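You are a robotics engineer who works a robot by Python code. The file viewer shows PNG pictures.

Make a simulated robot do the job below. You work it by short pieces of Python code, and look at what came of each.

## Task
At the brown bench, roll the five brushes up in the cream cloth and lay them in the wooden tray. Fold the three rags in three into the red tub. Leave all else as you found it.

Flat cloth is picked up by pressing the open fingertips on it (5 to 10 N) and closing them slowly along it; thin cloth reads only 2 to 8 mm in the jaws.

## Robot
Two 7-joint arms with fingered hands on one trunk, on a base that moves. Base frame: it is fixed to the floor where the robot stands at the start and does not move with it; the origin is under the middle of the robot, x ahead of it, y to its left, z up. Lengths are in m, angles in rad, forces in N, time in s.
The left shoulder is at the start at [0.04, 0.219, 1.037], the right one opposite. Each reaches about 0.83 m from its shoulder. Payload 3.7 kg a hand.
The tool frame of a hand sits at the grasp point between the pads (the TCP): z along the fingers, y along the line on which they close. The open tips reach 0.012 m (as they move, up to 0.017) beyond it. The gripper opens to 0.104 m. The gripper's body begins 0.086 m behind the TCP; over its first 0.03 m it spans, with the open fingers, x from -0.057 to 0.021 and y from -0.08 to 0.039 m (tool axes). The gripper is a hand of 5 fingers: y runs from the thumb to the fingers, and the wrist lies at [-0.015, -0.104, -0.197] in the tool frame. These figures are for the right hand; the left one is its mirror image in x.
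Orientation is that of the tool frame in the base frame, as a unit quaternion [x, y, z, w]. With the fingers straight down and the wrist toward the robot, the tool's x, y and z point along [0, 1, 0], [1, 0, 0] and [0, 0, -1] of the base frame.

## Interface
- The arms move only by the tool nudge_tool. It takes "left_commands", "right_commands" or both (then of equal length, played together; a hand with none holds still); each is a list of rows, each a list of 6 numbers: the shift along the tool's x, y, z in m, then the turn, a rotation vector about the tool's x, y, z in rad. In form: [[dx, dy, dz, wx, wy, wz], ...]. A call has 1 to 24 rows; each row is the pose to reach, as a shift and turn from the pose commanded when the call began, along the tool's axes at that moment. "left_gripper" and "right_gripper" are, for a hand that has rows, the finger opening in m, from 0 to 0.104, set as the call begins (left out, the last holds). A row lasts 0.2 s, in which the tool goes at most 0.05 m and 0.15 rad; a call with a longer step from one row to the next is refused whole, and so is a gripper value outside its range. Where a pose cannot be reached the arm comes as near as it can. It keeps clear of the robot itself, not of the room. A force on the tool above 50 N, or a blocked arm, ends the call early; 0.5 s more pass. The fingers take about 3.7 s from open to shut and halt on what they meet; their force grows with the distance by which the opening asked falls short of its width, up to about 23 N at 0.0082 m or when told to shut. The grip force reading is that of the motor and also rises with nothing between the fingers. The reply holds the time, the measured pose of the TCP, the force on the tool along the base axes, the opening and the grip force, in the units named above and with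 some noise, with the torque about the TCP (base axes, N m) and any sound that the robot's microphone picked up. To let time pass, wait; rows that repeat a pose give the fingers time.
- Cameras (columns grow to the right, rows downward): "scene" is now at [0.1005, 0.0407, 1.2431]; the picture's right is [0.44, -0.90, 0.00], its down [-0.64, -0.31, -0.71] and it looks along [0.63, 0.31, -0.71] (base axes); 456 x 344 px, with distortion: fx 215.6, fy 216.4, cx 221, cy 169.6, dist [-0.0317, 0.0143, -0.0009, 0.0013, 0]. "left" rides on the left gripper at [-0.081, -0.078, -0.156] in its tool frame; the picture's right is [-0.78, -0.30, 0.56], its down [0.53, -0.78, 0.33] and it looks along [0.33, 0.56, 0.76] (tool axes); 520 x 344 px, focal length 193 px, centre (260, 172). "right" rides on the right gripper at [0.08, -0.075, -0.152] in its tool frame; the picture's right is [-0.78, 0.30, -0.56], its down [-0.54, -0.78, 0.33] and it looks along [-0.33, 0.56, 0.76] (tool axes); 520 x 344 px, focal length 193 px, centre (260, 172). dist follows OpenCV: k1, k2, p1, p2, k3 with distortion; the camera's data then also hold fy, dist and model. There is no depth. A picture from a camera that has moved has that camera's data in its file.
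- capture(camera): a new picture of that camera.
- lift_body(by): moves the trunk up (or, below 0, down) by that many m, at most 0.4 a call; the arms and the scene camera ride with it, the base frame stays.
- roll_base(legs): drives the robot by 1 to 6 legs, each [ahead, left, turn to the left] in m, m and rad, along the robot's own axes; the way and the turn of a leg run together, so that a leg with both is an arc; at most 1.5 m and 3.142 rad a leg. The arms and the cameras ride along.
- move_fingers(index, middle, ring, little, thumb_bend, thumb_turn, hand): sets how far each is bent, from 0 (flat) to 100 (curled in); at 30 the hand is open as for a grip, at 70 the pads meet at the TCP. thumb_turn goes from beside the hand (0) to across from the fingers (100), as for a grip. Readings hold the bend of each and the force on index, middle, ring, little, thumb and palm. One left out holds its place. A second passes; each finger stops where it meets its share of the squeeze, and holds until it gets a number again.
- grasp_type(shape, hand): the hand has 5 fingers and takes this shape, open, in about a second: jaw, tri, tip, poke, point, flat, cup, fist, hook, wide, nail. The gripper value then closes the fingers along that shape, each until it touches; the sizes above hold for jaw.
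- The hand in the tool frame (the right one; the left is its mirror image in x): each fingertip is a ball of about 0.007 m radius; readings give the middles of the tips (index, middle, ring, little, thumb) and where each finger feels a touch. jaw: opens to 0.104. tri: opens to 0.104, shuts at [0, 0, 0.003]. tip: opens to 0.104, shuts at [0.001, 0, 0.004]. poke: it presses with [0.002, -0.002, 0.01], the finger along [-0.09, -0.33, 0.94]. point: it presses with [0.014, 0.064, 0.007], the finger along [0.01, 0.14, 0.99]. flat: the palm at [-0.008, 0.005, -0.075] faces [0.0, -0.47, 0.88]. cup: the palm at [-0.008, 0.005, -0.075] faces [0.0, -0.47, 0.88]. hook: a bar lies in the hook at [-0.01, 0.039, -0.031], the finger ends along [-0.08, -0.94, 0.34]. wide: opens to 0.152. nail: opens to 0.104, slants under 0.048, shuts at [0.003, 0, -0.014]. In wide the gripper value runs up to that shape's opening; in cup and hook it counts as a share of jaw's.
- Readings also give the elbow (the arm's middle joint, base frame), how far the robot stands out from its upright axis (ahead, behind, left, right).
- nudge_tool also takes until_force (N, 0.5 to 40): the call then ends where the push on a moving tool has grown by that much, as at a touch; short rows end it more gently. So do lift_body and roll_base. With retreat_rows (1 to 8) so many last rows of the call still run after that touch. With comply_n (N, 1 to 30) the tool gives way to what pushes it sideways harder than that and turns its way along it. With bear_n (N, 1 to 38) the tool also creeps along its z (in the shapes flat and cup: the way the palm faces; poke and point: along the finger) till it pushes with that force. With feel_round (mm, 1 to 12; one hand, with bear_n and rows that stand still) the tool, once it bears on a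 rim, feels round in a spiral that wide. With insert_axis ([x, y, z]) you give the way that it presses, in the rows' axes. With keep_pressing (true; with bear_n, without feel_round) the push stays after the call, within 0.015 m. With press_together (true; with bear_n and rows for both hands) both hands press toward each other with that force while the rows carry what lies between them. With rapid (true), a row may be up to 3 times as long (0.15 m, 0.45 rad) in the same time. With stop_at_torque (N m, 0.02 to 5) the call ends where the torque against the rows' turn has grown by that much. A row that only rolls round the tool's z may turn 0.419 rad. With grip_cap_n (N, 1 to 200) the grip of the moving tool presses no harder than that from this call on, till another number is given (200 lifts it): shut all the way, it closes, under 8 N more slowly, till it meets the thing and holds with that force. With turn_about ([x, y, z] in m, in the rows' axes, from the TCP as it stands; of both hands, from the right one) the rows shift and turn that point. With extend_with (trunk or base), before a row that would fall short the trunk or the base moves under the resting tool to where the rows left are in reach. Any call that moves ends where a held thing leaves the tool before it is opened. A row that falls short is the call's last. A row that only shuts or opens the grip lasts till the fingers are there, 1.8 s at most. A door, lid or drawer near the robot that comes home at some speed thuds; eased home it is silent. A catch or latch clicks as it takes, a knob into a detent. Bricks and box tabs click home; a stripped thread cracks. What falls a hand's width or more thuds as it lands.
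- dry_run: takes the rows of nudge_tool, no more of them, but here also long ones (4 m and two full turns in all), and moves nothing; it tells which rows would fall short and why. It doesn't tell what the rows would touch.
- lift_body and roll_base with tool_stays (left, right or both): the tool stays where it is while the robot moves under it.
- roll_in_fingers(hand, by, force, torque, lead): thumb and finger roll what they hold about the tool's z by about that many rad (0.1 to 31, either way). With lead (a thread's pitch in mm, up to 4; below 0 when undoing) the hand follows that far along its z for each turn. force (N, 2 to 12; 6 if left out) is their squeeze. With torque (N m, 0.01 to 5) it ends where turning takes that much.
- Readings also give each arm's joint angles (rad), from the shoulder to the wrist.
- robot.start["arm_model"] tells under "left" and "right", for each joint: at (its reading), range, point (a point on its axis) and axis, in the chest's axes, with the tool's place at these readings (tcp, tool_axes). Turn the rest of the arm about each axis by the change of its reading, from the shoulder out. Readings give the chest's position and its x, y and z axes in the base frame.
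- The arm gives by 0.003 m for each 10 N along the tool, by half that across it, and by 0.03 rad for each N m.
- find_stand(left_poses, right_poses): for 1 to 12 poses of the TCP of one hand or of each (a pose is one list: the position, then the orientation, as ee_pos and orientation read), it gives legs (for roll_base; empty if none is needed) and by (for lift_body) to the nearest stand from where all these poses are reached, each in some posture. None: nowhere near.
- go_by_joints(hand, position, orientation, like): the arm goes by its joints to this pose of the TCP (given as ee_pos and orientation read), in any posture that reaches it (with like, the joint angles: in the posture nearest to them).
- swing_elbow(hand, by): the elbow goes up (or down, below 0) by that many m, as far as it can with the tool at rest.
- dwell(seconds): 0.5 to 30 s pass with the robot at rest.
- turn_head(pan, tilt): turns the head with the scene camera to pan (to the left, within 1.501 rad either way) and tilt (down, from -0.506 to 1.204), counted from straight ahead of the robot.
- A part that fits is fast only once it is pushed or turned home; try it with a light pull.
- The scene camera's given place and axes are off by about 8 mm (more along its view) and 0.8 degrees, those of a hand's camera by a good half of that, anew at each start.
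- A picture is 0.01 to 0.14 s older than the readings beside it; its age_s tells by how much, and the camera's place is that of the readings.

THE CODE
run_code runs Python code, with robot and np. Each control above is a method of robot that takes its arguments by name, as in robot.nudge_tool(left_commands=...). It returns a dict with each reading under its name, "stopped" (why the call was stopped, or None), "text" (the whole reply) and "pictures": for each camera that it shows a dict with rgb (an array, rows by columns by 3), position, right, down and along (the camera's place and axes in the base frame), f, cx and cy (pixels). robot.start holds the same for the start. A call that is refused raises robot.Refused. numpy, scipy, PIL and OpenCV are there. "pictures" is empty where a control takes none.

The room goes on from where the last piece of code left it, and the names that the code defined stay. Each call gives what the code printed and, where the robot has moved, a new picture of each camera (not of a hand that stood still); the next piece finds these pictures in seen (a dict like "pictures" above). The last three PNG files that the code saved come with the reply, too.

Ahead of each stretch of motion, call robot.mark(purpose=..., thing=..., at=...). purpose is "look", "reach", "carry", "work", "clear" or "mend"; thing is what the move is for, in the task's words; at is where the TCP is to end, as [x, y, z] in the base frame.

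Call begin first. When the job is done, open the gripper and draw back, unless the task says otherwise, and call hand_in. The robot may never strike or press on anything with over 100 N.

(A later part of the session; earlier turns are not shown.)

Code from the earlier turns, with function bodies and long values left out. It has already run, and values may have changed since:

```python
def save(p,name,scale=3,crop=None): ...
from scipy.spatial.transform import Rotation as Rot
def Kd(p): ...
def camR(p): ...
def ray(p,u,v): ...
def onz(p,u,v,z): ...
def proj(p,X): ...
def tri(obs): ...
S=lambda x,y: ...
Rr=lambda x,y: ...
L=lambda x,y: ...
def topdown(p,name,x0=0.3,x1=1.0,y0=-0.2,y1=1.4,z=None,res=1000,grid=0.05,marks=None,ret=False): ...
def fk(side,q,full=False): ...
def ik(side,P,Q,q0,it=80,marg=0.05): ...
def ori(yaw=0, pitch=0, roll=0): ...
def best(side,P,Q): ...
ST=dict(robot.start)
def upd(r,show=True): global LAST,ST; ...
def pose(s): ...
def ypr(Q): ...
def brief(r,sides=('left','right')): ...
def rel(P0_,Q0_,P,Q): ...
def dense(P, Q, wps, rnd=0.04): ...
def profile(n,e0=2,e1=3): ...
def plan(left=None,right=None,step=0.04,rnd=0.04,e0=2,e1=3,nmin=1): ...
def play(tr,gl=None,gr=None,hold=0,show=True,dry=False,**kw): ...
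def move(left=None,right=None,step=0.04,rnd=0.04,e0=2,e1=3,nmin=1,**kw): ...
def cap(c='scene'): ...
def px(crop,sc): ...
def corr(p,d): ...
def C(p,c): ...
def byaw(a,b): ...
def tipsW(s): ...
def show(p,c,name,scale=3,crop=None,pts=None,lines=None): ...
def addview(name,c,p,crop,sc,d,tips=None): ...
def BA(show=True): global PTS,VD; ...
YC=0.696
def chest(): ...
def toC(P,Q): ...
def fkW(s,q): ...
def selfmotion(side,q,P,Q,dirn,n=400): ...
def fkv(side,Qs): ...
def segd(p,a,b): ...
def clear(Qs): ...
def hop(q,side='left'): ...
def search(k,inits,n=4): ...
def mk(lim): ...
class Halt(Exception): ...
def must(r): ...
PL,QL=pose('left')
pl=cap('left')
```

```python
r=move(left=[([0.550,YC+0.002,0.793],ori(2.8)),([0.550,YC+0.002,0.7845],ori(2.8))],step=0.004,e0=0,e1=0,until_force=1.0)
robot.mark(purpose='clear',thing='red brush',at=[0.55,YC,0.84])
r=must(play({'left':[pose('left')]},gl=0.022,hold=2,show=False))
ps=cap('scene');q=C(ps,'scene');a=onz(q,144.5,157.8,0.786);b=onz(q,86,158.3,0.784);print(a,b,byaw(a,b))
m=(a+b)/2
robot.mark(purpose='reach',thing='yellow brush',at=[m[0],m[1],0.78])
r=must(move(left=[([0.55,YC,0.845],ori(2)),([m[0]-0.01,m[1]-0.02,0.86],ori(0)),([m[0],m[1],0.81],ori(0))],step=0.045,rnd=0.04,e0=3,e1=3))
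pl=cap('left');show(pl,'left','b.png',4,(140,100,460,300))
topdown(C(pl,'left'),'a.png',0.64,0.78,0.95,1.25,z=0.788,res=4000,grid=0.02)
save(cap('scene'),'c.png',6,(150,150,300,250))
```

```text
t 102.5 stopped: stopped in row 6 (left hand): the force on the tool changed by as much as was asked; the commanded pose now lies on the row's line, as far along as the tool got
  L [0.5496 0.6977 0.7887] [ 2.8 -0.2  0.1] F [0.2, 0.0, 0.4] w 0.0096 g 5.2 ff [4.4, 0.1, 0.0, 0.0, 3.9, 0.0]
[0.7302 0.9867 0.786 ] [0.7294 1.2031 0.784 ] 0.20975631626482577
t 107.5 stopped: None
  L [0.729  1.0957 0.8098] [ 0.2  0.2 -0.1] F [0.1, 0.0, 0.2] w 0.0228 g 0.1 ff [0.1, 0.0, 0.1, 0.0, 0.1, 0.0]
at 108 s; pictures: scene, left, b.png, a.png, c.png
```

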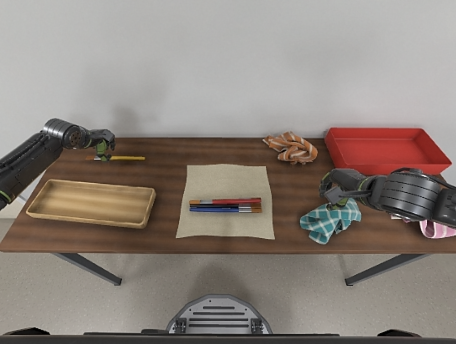

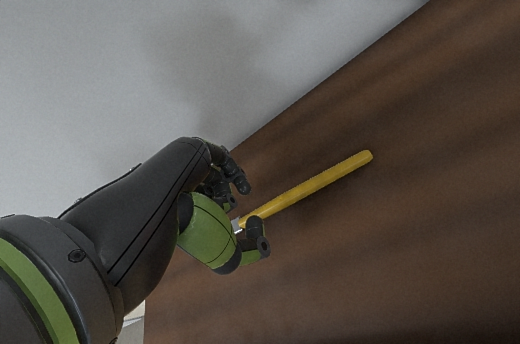

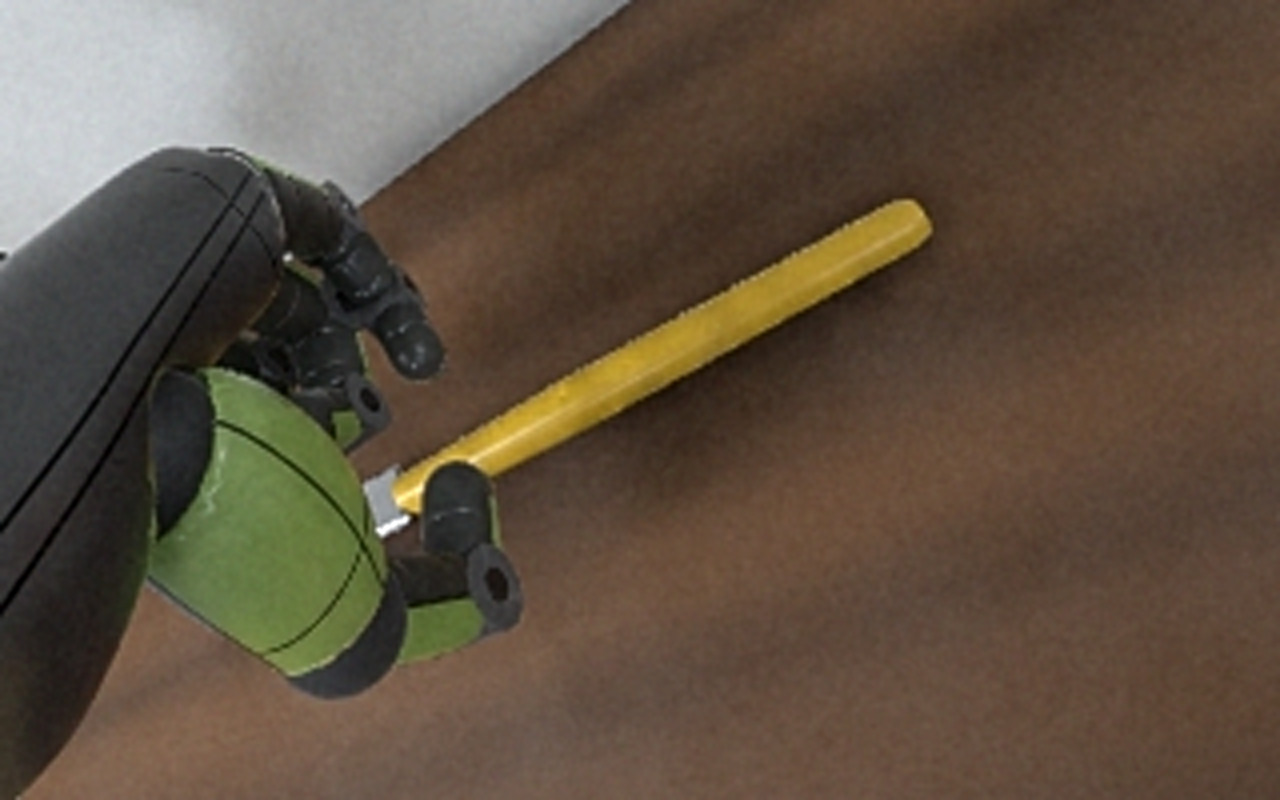

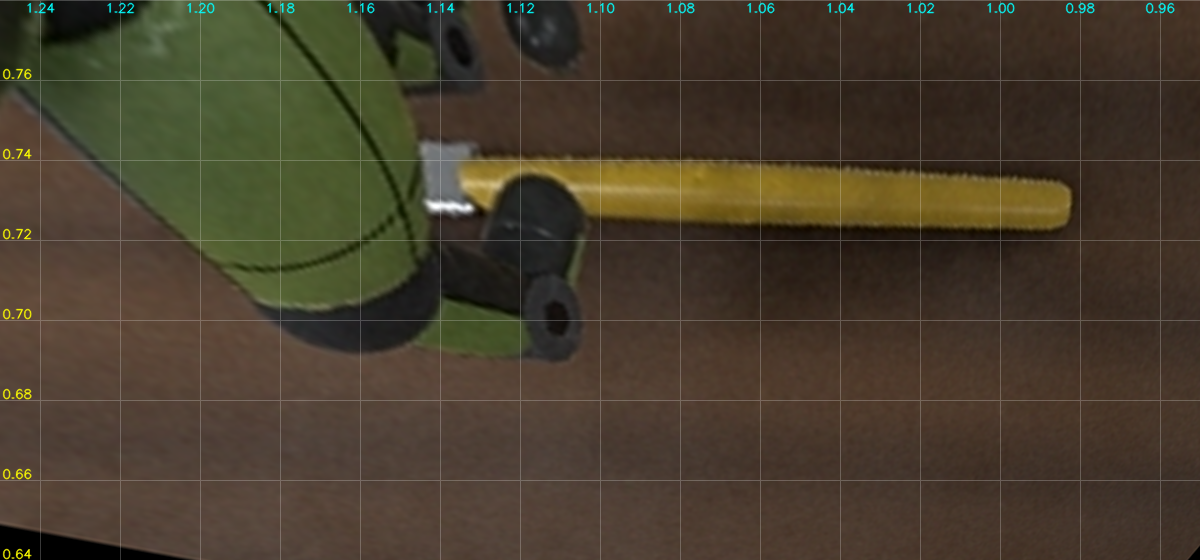

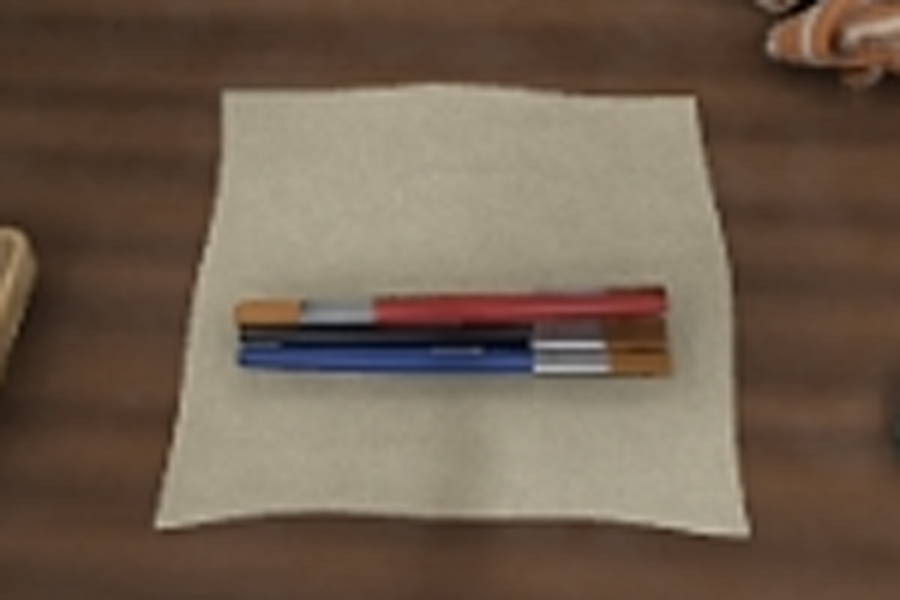

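```python
r=must(move(left=[([0.732,1.095,0.780],ori(-2.0))],step=0.012,e0=1,e1=2,show=False))
r=must(play({'left':[pose('left')]},hold=4,bear_n=3))
r=must(play({'left':[pose('left')]},gl=0,hold=6,bear_n=3,grip_cap_n=5))
print(ST['left_fingertips'])
robot.mark(purpose='carry',thing='yellow brush',at=[0.534,YC,0.79])
PL,QL=pose('left')
tr=plan(left=[(PL+[0,0,0.045],QL),([0.68,0.93,0.825],ori(-1)),([0.535,YC+0.02,0.82],ori(0)),([0.533,YC+0.002,0.799],ori(0))],step=0.035,rnd=0.03,e0=5,e1=4)
r=must(play(tr))
pl=cap('left');show(pl,'left','b.png',4,(140,60,460,320))
topdown(C(pl,'left'),'a.png',0.46,0.62,0.54,0.86,z=0.788,res=4000,grid=0.02)
```

```text
t 109.9 stopped: None
  L [0.7321 1.0946 0.7755] [-1.9 -0.2 -0.1] F [0.0, 0.2, 0.9] w 0.0228 g 0.0 ff [0.9, 0.0, 0.0, 0.1, 0.1, 0.0]
t 112.8 stopped: None
  L [0.7315 1.0944 0.7745] [-1.9 -0.1 -0.1] F [-0.3, 0.0, 3.0] w 0.0098 g 4.6 ff [6.7, 0.1, 0.0, 0.0, 4.8, 0.0]
[[-0.0025, 0.0109, -0.0147], [0.0086, -0.0032, -0.0568], [0.0238, -0.0063, -0.0644], [0.0368, -0.0059, -0.0691], [-0.0029, -0.0134, -0.0152]]
t 116.9 stopped: None
  L [0.5324 0.6976 0.7983] [-0.  -0.1  0.2] F [0.8, 0.2, 1.9] w 0.0096 g 4.4 ff [5.5, 0.0, 0.0, 0.0, 3.8, 0.0]
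at 117 s; pictures: scene, left, b.png, a.png
```

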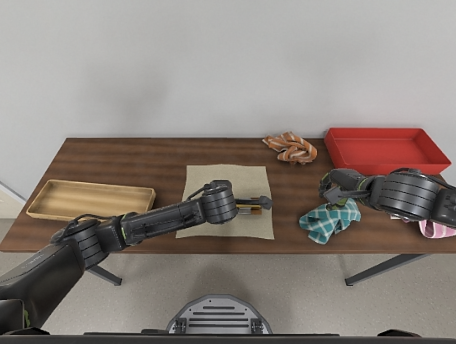

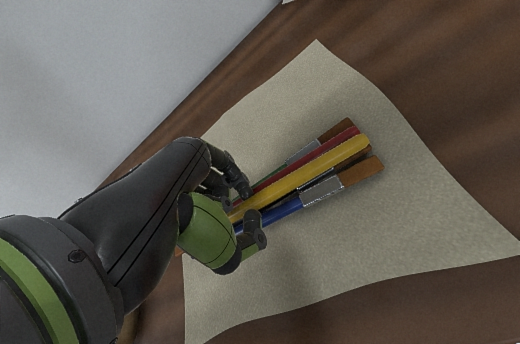

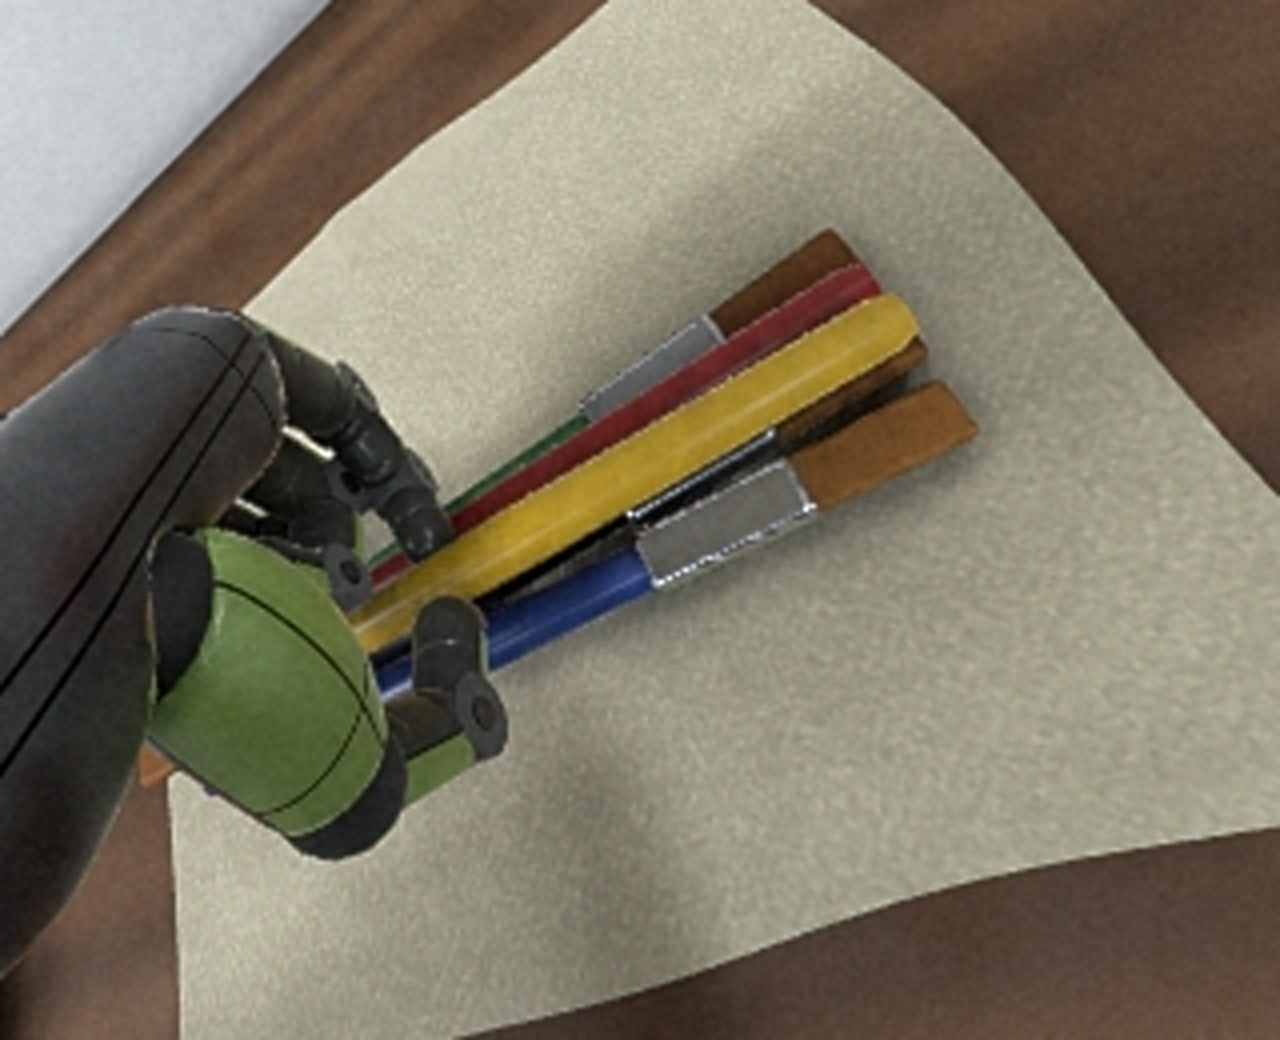

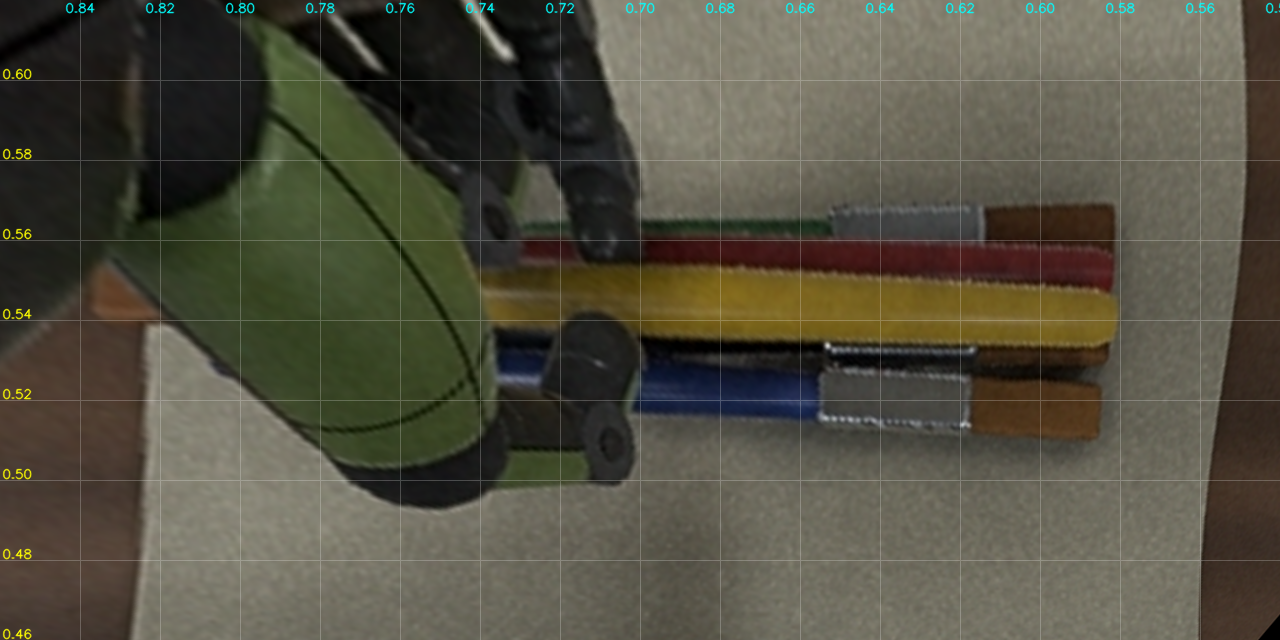

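```python
PL,QL=pose('left')
r=must(play({'left':[(PL+[-0.0005,0,0.002],ori(0,4))]},show=True))
robot.mark(purpose='clear',thing='yellow brush',at=[0.47,0.83,0.85])
r=must(play({'left':[pose('left')]},gl=0.022,hold=2,show=False))
r=must(move(left=[([0.532,YC,0.85],ori(0)),([0.48,0.82,0.86],ori(0))],step=0.04,rnd=0.03,e0=3))
pl=cap('left');show(pl,'left','b.png',3)
save(cap('scene'),'c.png',6,(150,150,300,250))
pr=cap('right');show(pr,'right','a.png',5,(0,0,240,240))
```

```text
t 118.2 stopped: None
  L [0.5327 0.6978 0.7988] [-0.   3.9 -0.3] F [0.1, -0.1, 0.0] w 0.0096 g 4.4 ff [3.8, 0.1, 0.0, 0.1, 3.7, 0.0]
t 121.7 stopped: None
  L [0.4791 0.8204 0.8604] [-0.1  0.1  0.2] F [0.3, 0.0, 0.3] w 0.023 g 0.0 ff [0.1, 0.0, 0.0, 0.0, 0.0, 0.1]
at 122 s; pictures: scene, left, b.png, c.png, a.png
```

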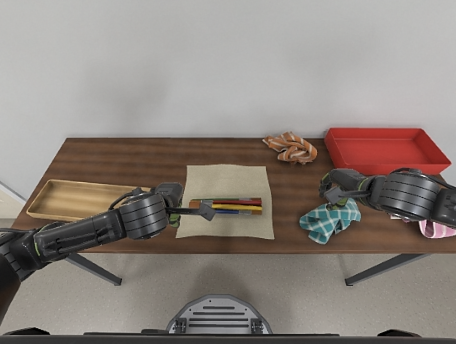

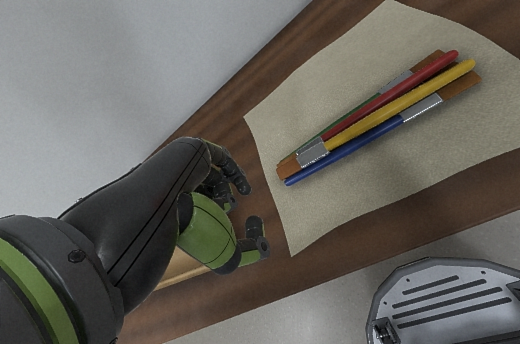

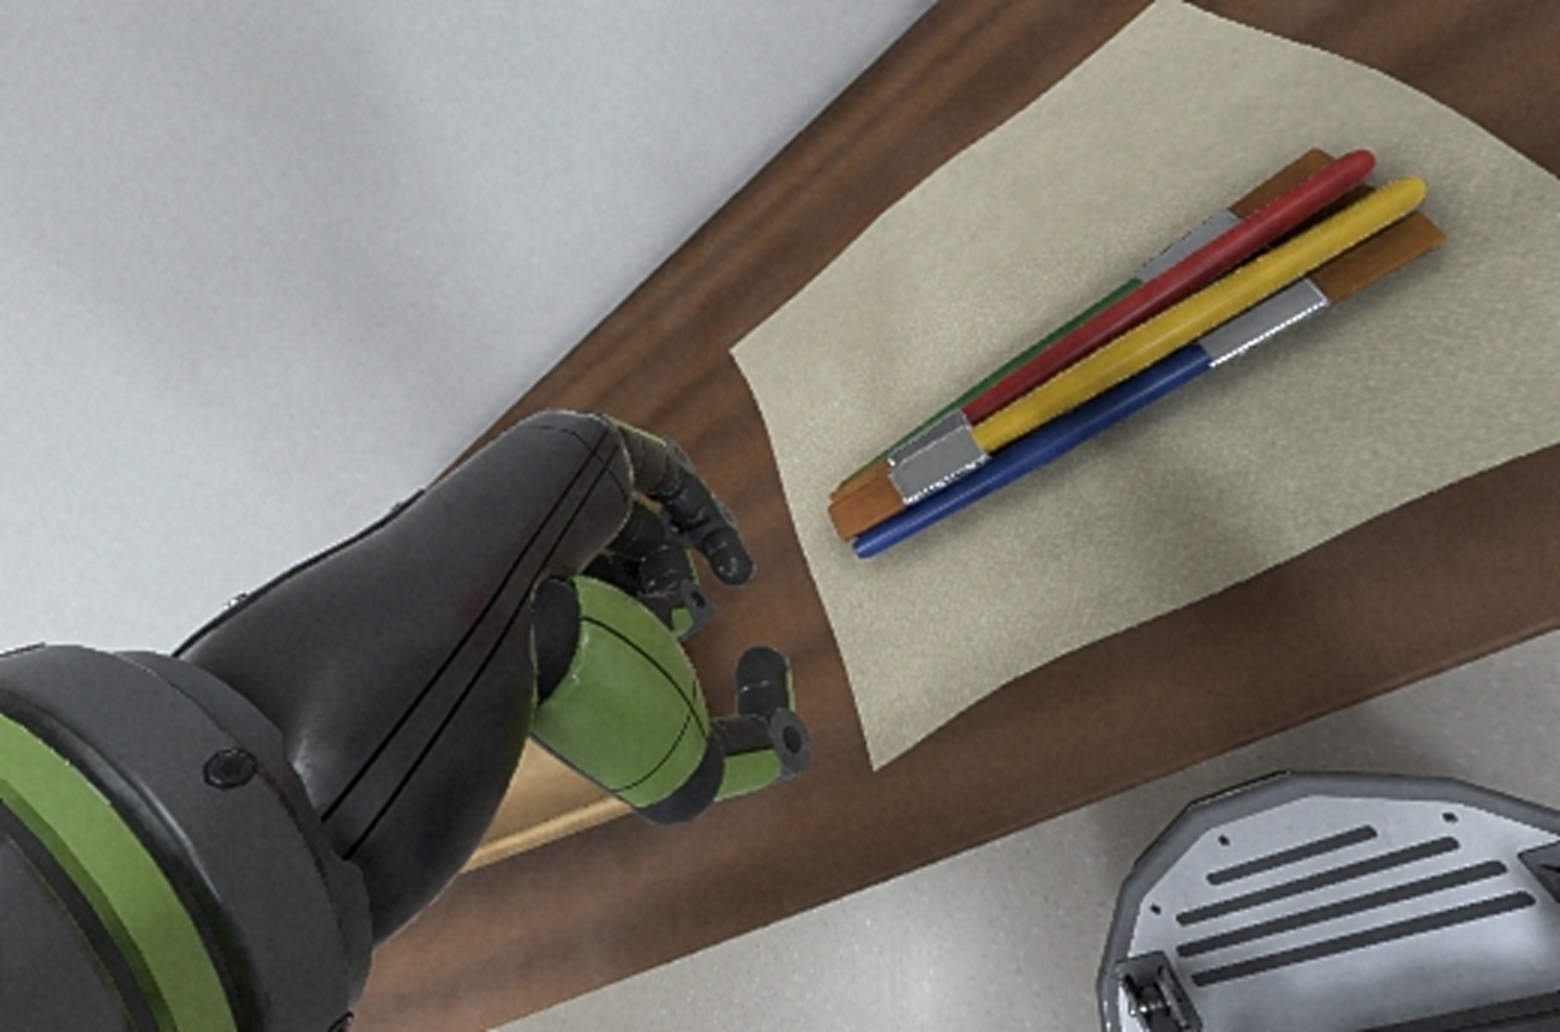

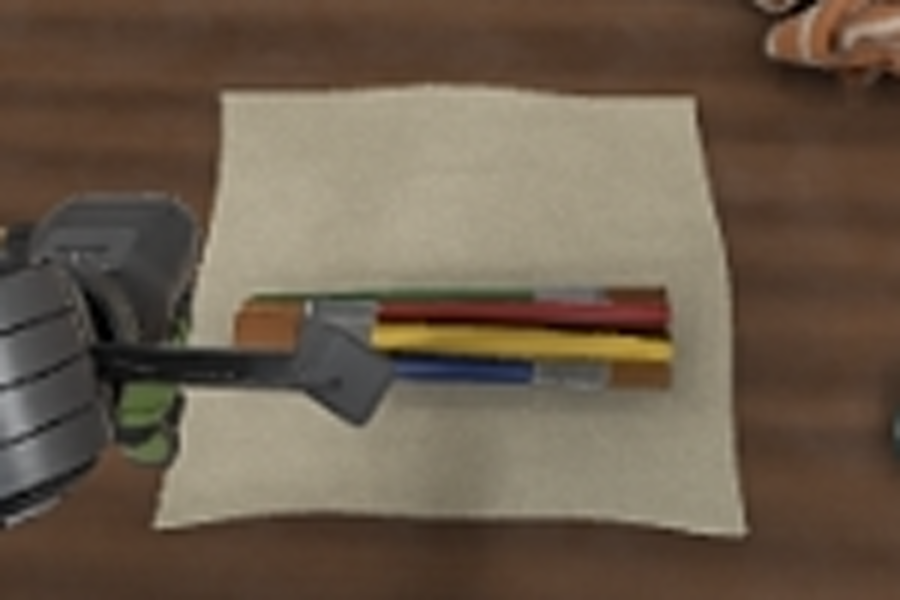

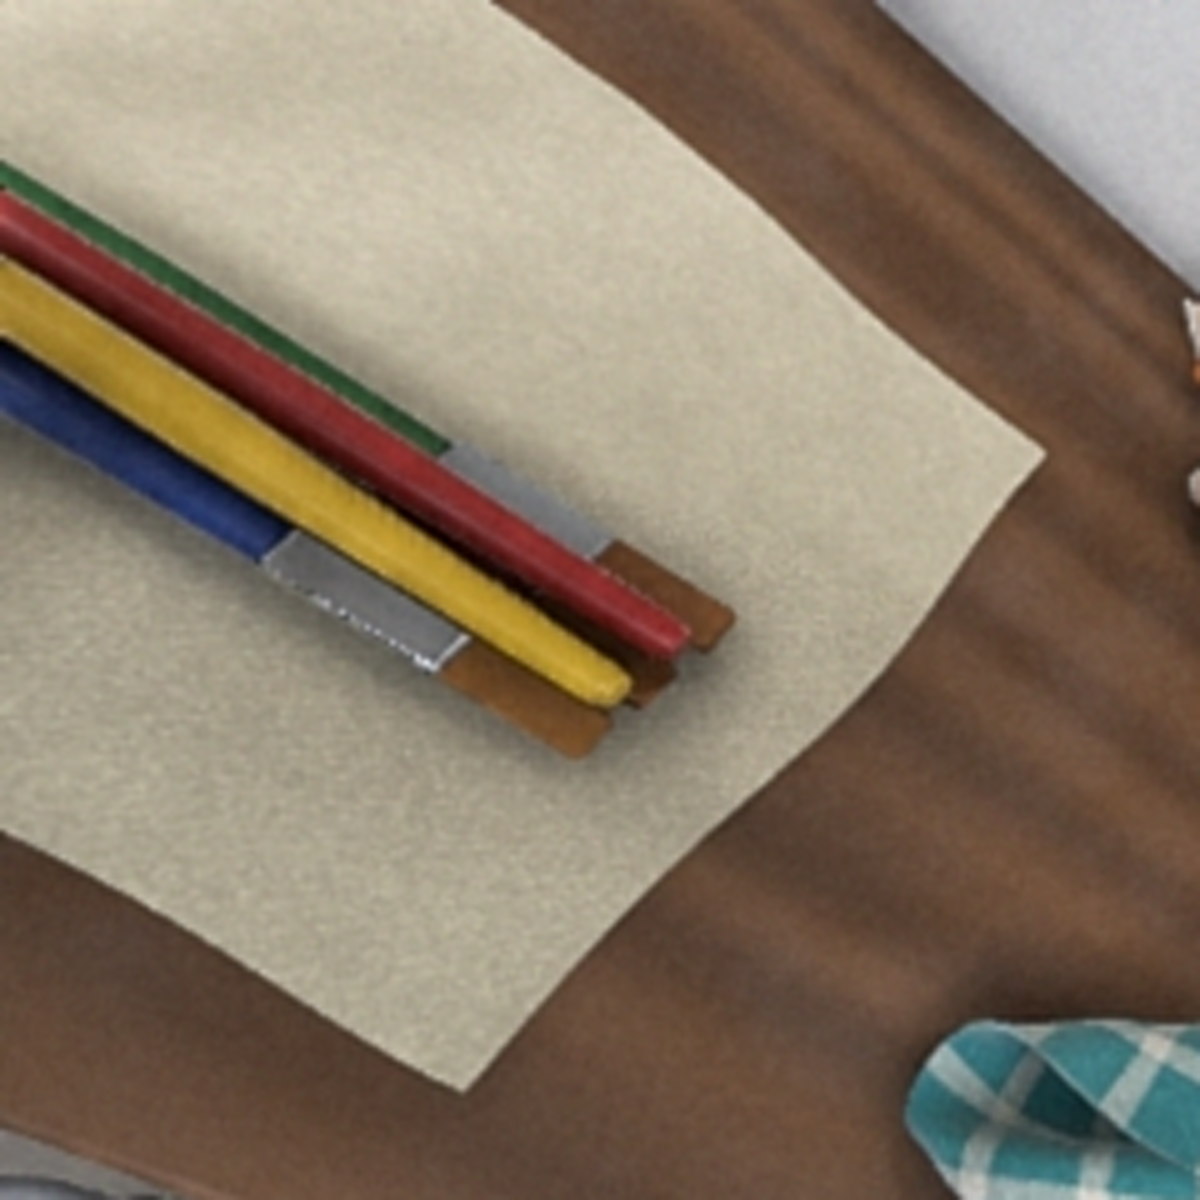

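```python
topdown(C(pl,'left'),'a.png',0.40,0.74,0.52,0.88,z=0.782,res=2500,grid=0.02)
topdown(C(pr,'right'),'b.png',0.40,0.74,0.52,0.88,z=0.782,res=2500,grid=0.02)
def Ry(d): return Rot.from_euler('y',d,degrees=True).as_matrix()
def Rx(d): return Rot.from_euler('x',d,degrees=True).as_matrix()
def Rz(d): return Rot.from_euler('z',d,degrees=True).as_matrix()
tr=plan(left=[([0.455,0.811,0.82],ori(-90)),([0.455,0.811,0.79],ori(-90)),([0.50,0.80,0.85],Ry(15)@ori(-90)),([0.575,0.80,0.81],Ry(45)@ori(-90))],right=[([0.453,0.585,0.84],ori(90)),([0.453,0.585,0.79],ori(90)),([0.50,0.6,0.85],Ry(15)@ori(90)),([0.575,0.6,0.81],Ry(45)@ori(90))])
r=play(tr,dry=True)
```

```text
22 rows; dry: every row is in reach
left fingertips at the last pose, as now bent (base frame): [[0.584, 0.781, 0.821], [0.615, 0.804, 0.837], [0.632, 0.807, 0.831], [0.644, 0.808, 0.828], [0.584, 0.819, 0.822]]
right fingertips at the last pose, as now bent (base frame): [[0.567, 0.617, 0.814], [0.578, 0.617, 0.801], [0.633, 0.593, 0.832], [0.645, 0.592, 0.828], [0.573, 0.582, 0.808]]
at 122 s; pictures: scene, a.png, b.png
```

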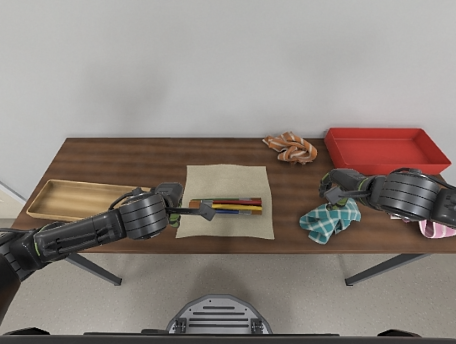

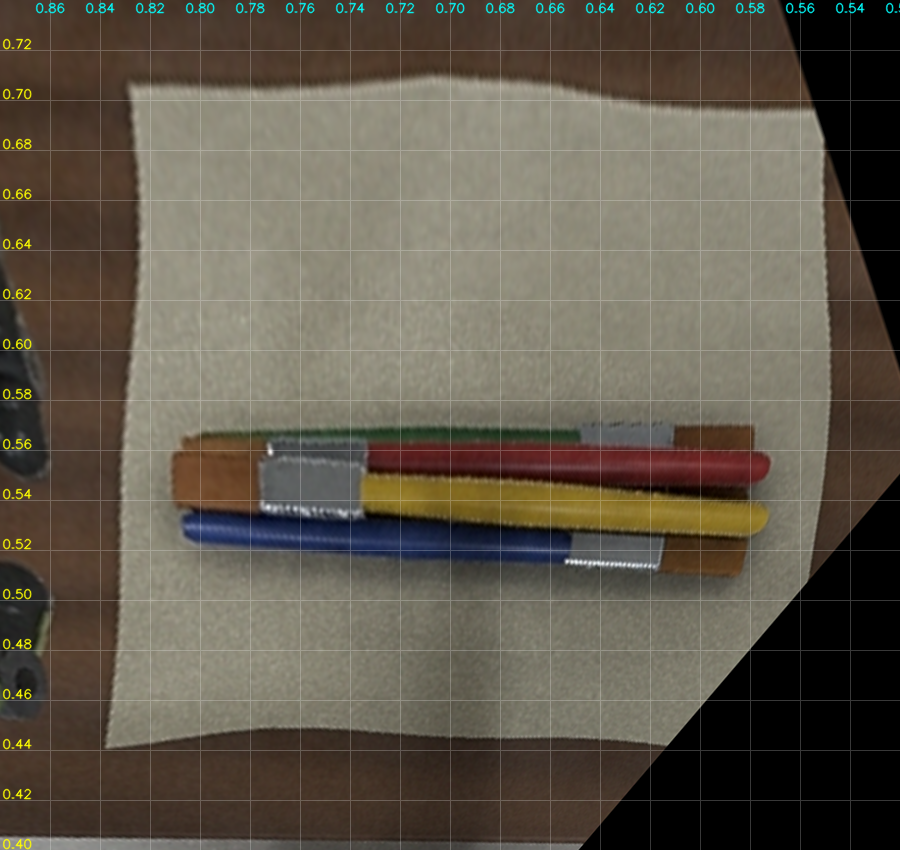

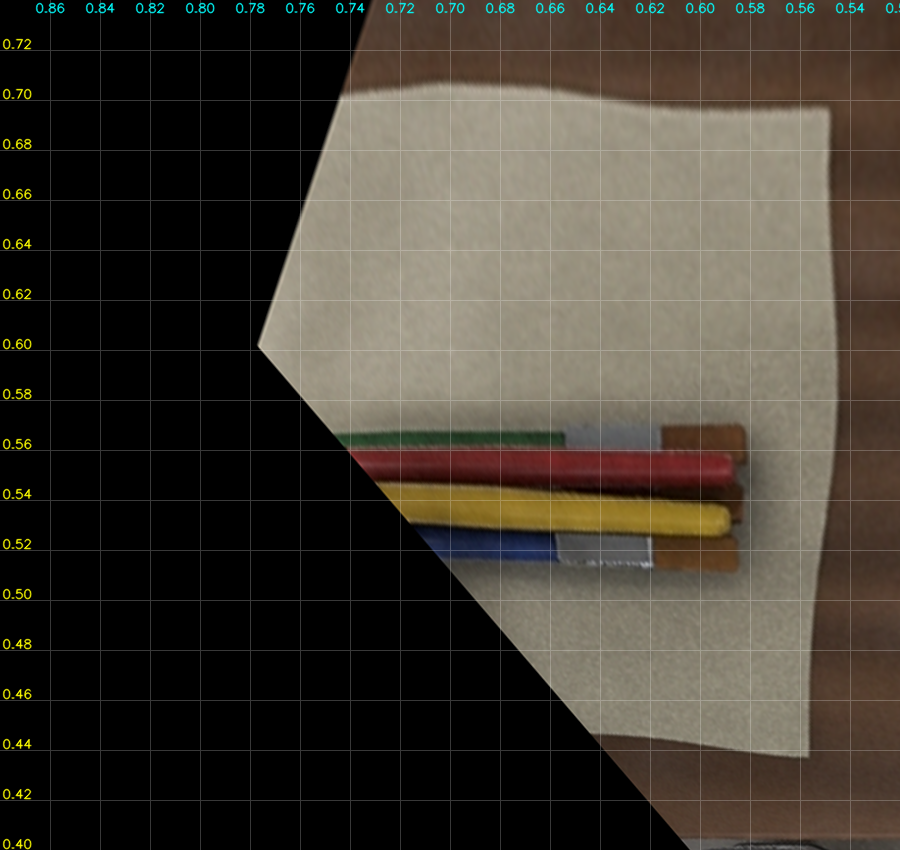

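```python
robot.mark(purpose='reach',thing='cream cloth',at=[0.456,0.584,0.792])
upd(robot.grasp_type(shape='tri',hand='left'),False)
r=must(move(left=[([0.460,0.810,0.84],ori(-90)),([0.460,0.810,0.798],ori(-90))],right=[([0.456,0.575,0.86],ori(90)),([0.456,0.584,0.798],ori(90))],step=0.04,rnd=0.04,gl=0.026,gr=0.026,e1=4))
r=must(play({'left':[pose('left')],'right':[pose('right')]},hold=5,bear_n=6))
print(ST['left_fingertips'],ST['right_fingertips'],ST['left_joint angles'],ST['right_joint angles'])
def hands(crop=(140,90,400,310),sc=4):
    global pl,pr
    pl=cap('left');pr=cap('right')
    show(pl,'left','a.png',sc,crop);show(pr,'right','b.png',sc,(520-crop[2],crop[1],520-crop[0],crop[3]))
hands()
```

```text
t 127.3 stopped: None
  L [0.4607 0.8103 0.7976] [-89.8   0.1   0.1] F [0.1, 0.0, -0.2] w 0.024 g 0.1 ff [0.1, 0.1, 0.0, 0.0, 0.0, 0.0]
  R [0.4565 0.5839 0.7983] [90.   0.2  0.2] F [0.6, -0.3, 0.3] w 0.0254 g 0.0 ff [0.1, 0.0, 0.1, 0.0, 0.1, 0.0]
t 129.0 stopped: None
  L [0.4607 0.81   0.7932] [-89.8   0.    0.3] F [0.2, 0.9, 6.8] w 0.0264 g 0.1 ff [0.1, 0.0, 0.0, 0.1, 1.4, 0.1]
  R [0.457  0.5845 0.7927] [90.  -0.1  0.1] F [0.1, -0.8, 6.8] w 0.0264 g 0.1 ff [0.0, 0.0, 0.0, 0.0, 0.1, 0.1]
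[[-0.0084, 0.0206, 0.0034], [0.009, 0.0206, 0.0039], [0.025, -0.0067, -0.056], [0.0358, -0.0082, -0.0629], [0.0, -0.0216, 0.0028]] [[0.0085, 0.0186, 0.0037], [-0.0079, 0.0204, 0.0038], [-0.0251, -0.007, -0.056], [-0.0357, -0.0082, -0.0613], [-0.0006, -0.0208, 0.0026]] [0.841, 0.869, -1.332, 1.993, 1.365, -0.894, -0.607] [1.168, 0.981, -1.738, 1.997, 1.58, -0.679, -0.731]
at 129 s; pictures: scene, right, left, a.png, b.png
```

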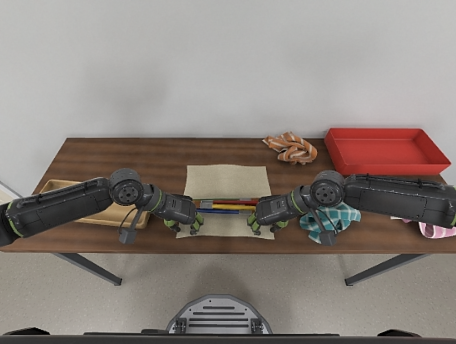

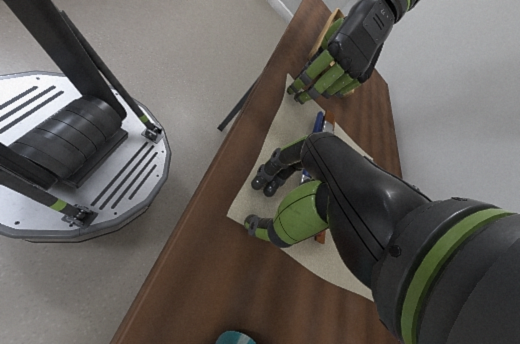

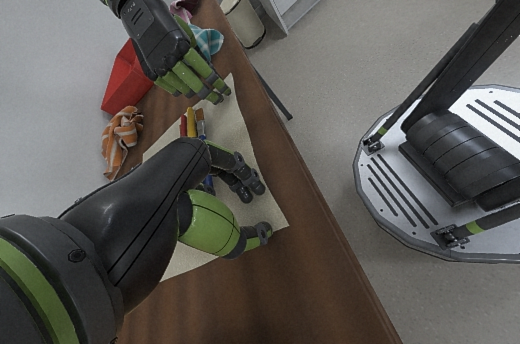

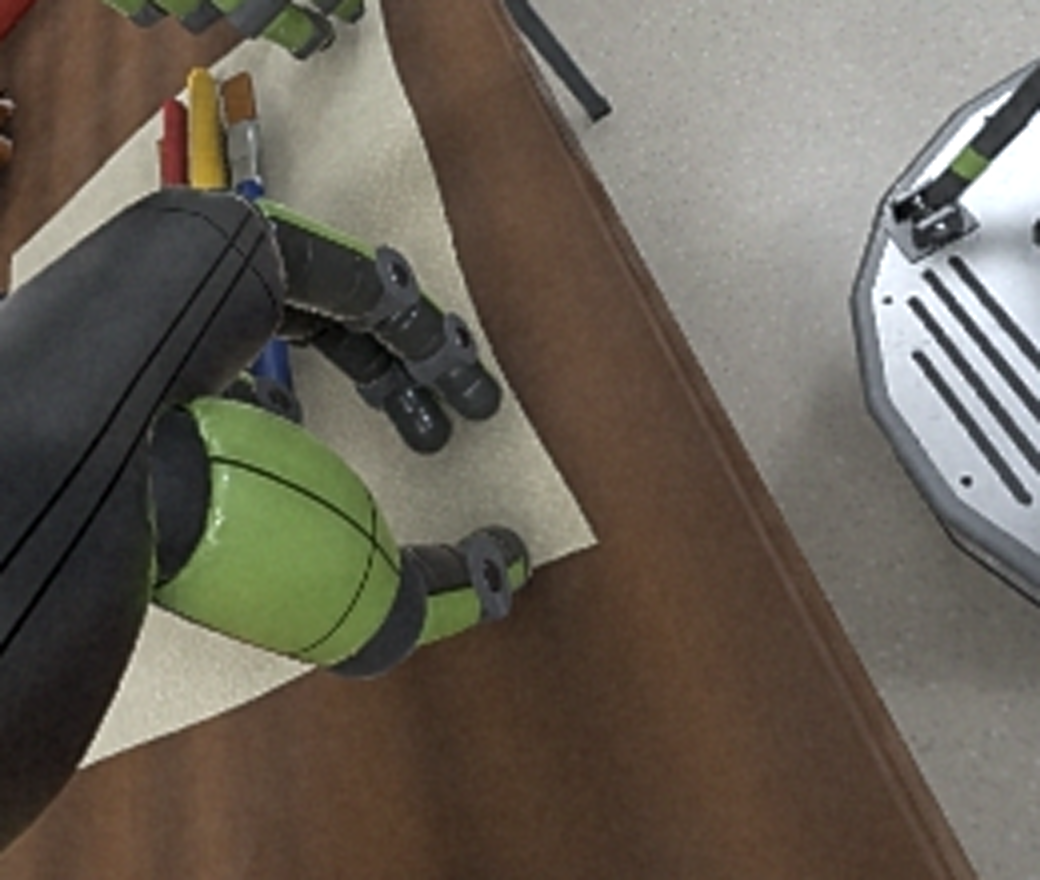

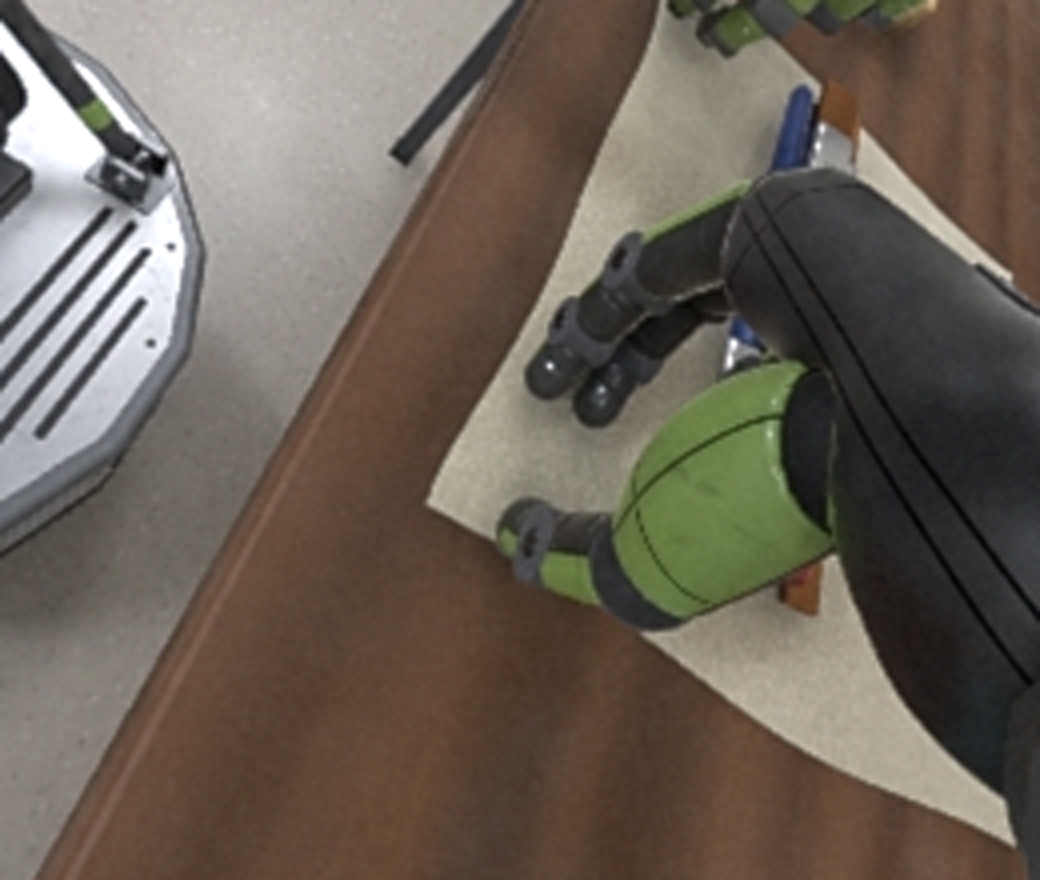

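```python
robot.mark(purpose='work',thing='cream cloth',at=[0.457,0.595,0.793])
PL,QL=pose('left');PR,QR=pose('right')
ds=[0.003,0.006,0.009,0.011,0.012,0.012,0.012,0.012]
r=play({'left':[(PL+[0,-d,0],QL) for d in ds],'right':[(PR+[0,d,0],QR) for d in ds]},gl=0,gr=0,bear_n=6,grip_cap_n=15)
print(ST['left_fingertips'],ST['right_fingertips'])
hands()
```

```text
t 131.1 stopped: None
  L [0.4604 0.7976 0.7936] [-89.9   0.3   0.2] F [-0.7, -0.7, 3.6] w 0.0 g 15.0 ff [0.1, 0.0, 0.1, 0.1, 0.4, 0.1]
  R [0.4583 0.5967 0.7936] [90.   0.2 -0.3] F [1.8, 0.5, 5.7] w 0.0 g 14.4 ff [0.0, 0.3, 0.0, 0.0, 0.0, 0.0]
[[-0.0077, -0.0001, 0.0038], [0.0102, 0.0041, 0.0044], [0.0246, -0.0067, -0.0613], [0.0363, -0.0073, -0.0674], [0.003, -0.0069, 0.003]] [[0.0082, 0.0033, 0.0037], [-0.0058, 0.0023, 0.0052], [-0.0245, -0.007, -0.0606], [-0.036, -0.0075, -0.0671], [0.0006, -0.0071, 0.0034]]
at 131 s; pictures: scene, right, left, a.png, b.png
```

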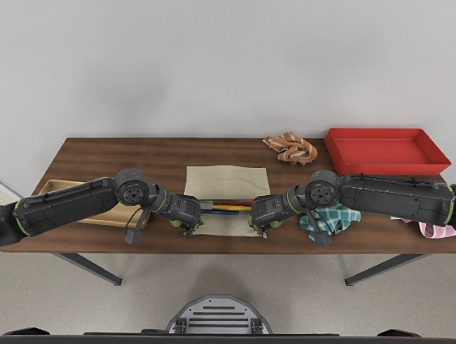

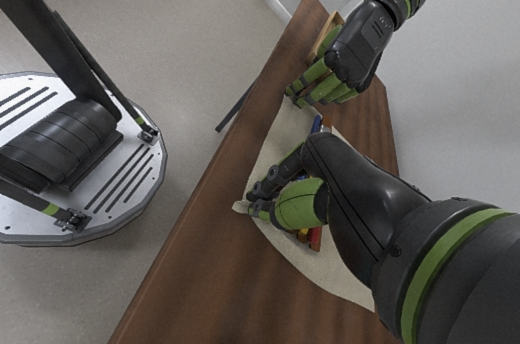

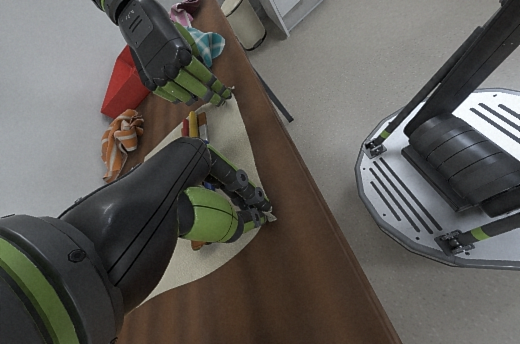

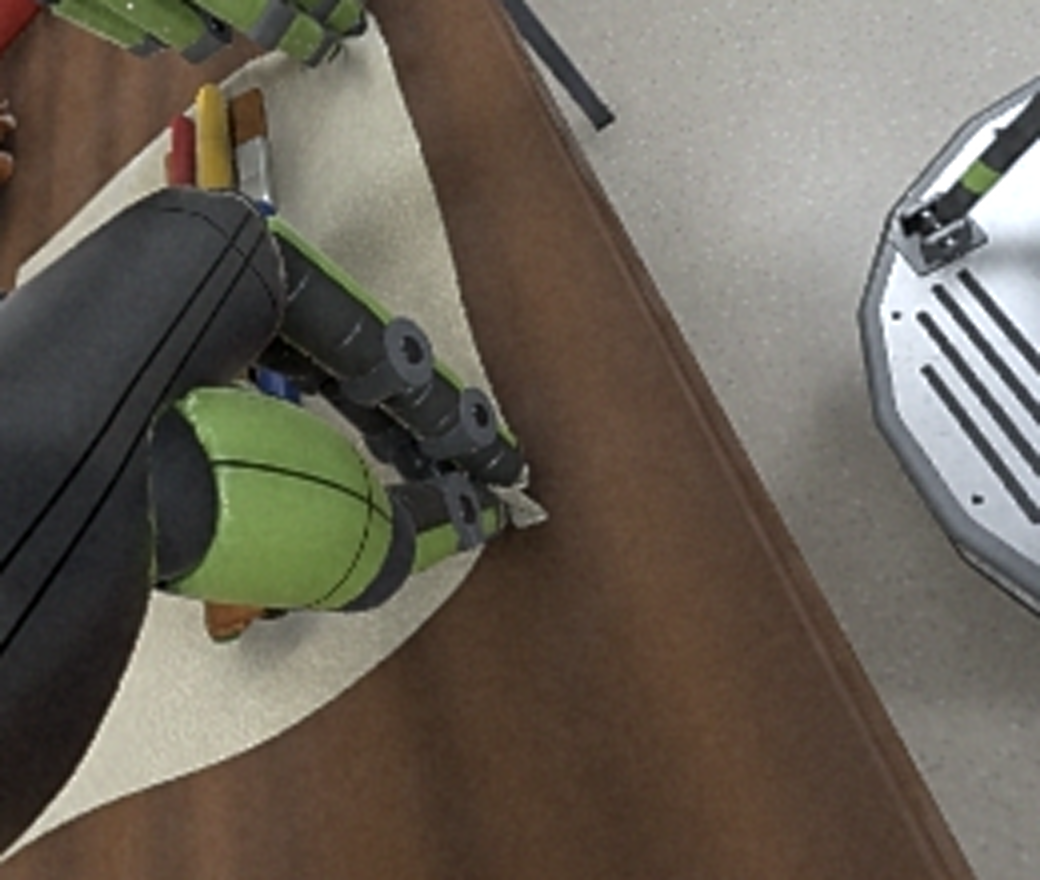

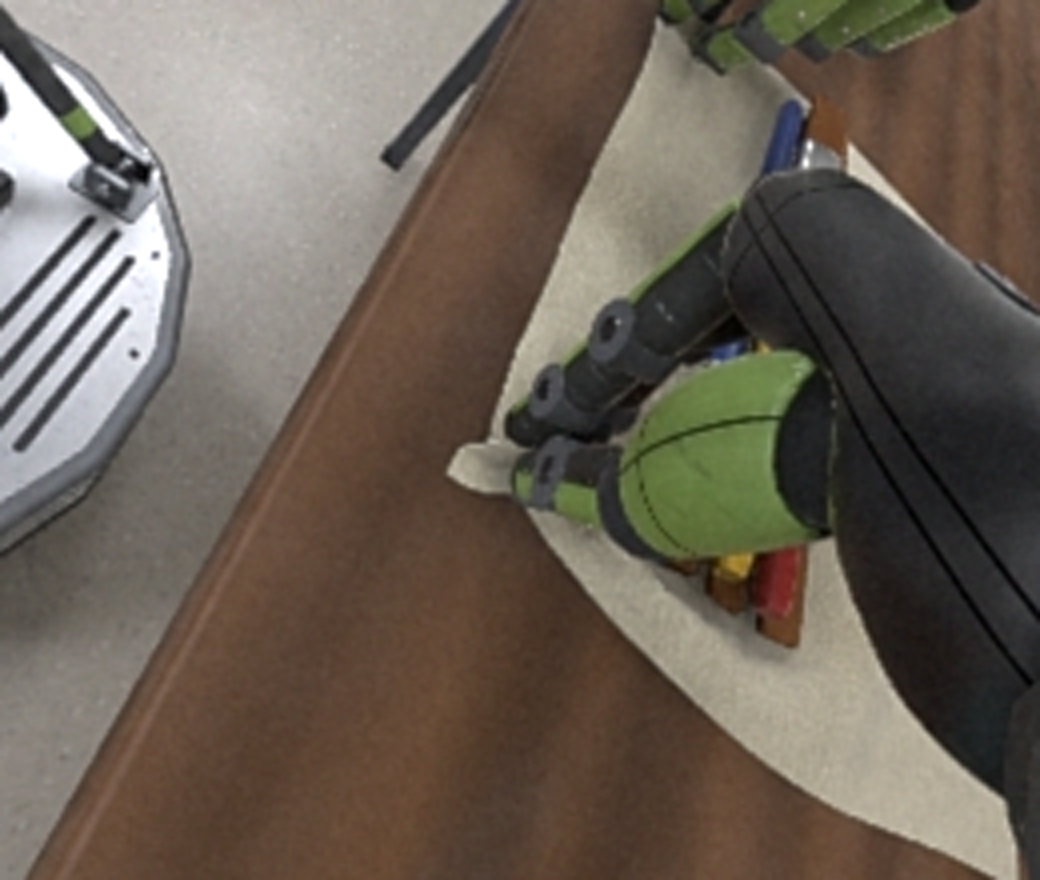

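```python
robot.mark(purpose='work',thing='cream cloth',at=[0.568,0.596,0.818])
def arc2(pts,yl,yr):
    return dict(left=[([x,yl,z],Ry(a)@ori(-90)) for x,z,a in pts],right=[([x,yr,z],Ry(a)@ori(90)) for x,z,a in pts])
r=must(move(**arc2([(0.470,0.820,3),(0.492,0.840,10),(0.518,0.847,18)],0.798,0.596),step=0.014,rnd=0.02,e0=2,e1=1))
hands((100,40,420,320),3)
save(cap('scene'),'c.png',6,(150,150,300,250))
```

```text
t 133.4 stopped: None
  L [0.5192 0.7986 0.845 ] [-90.2  -0.1 -18.1] F [-0.3, -1.4, 0.0] w 0.0 g 15.0 ff [0.0, 0.0, 0.1, 0.0, 0.1, 0.1]
  R [0.5171 0.5954 0.8437] [90.1  0.  18.2] F [0.4, 1.8, -0.2] w 0.0 g 15.1 ff [0.0, 0.0, 0.1, 0.0, 0.1, 0.0]
at 133 s; pictures: scene, right, left, a.png, b.png, c.png
```

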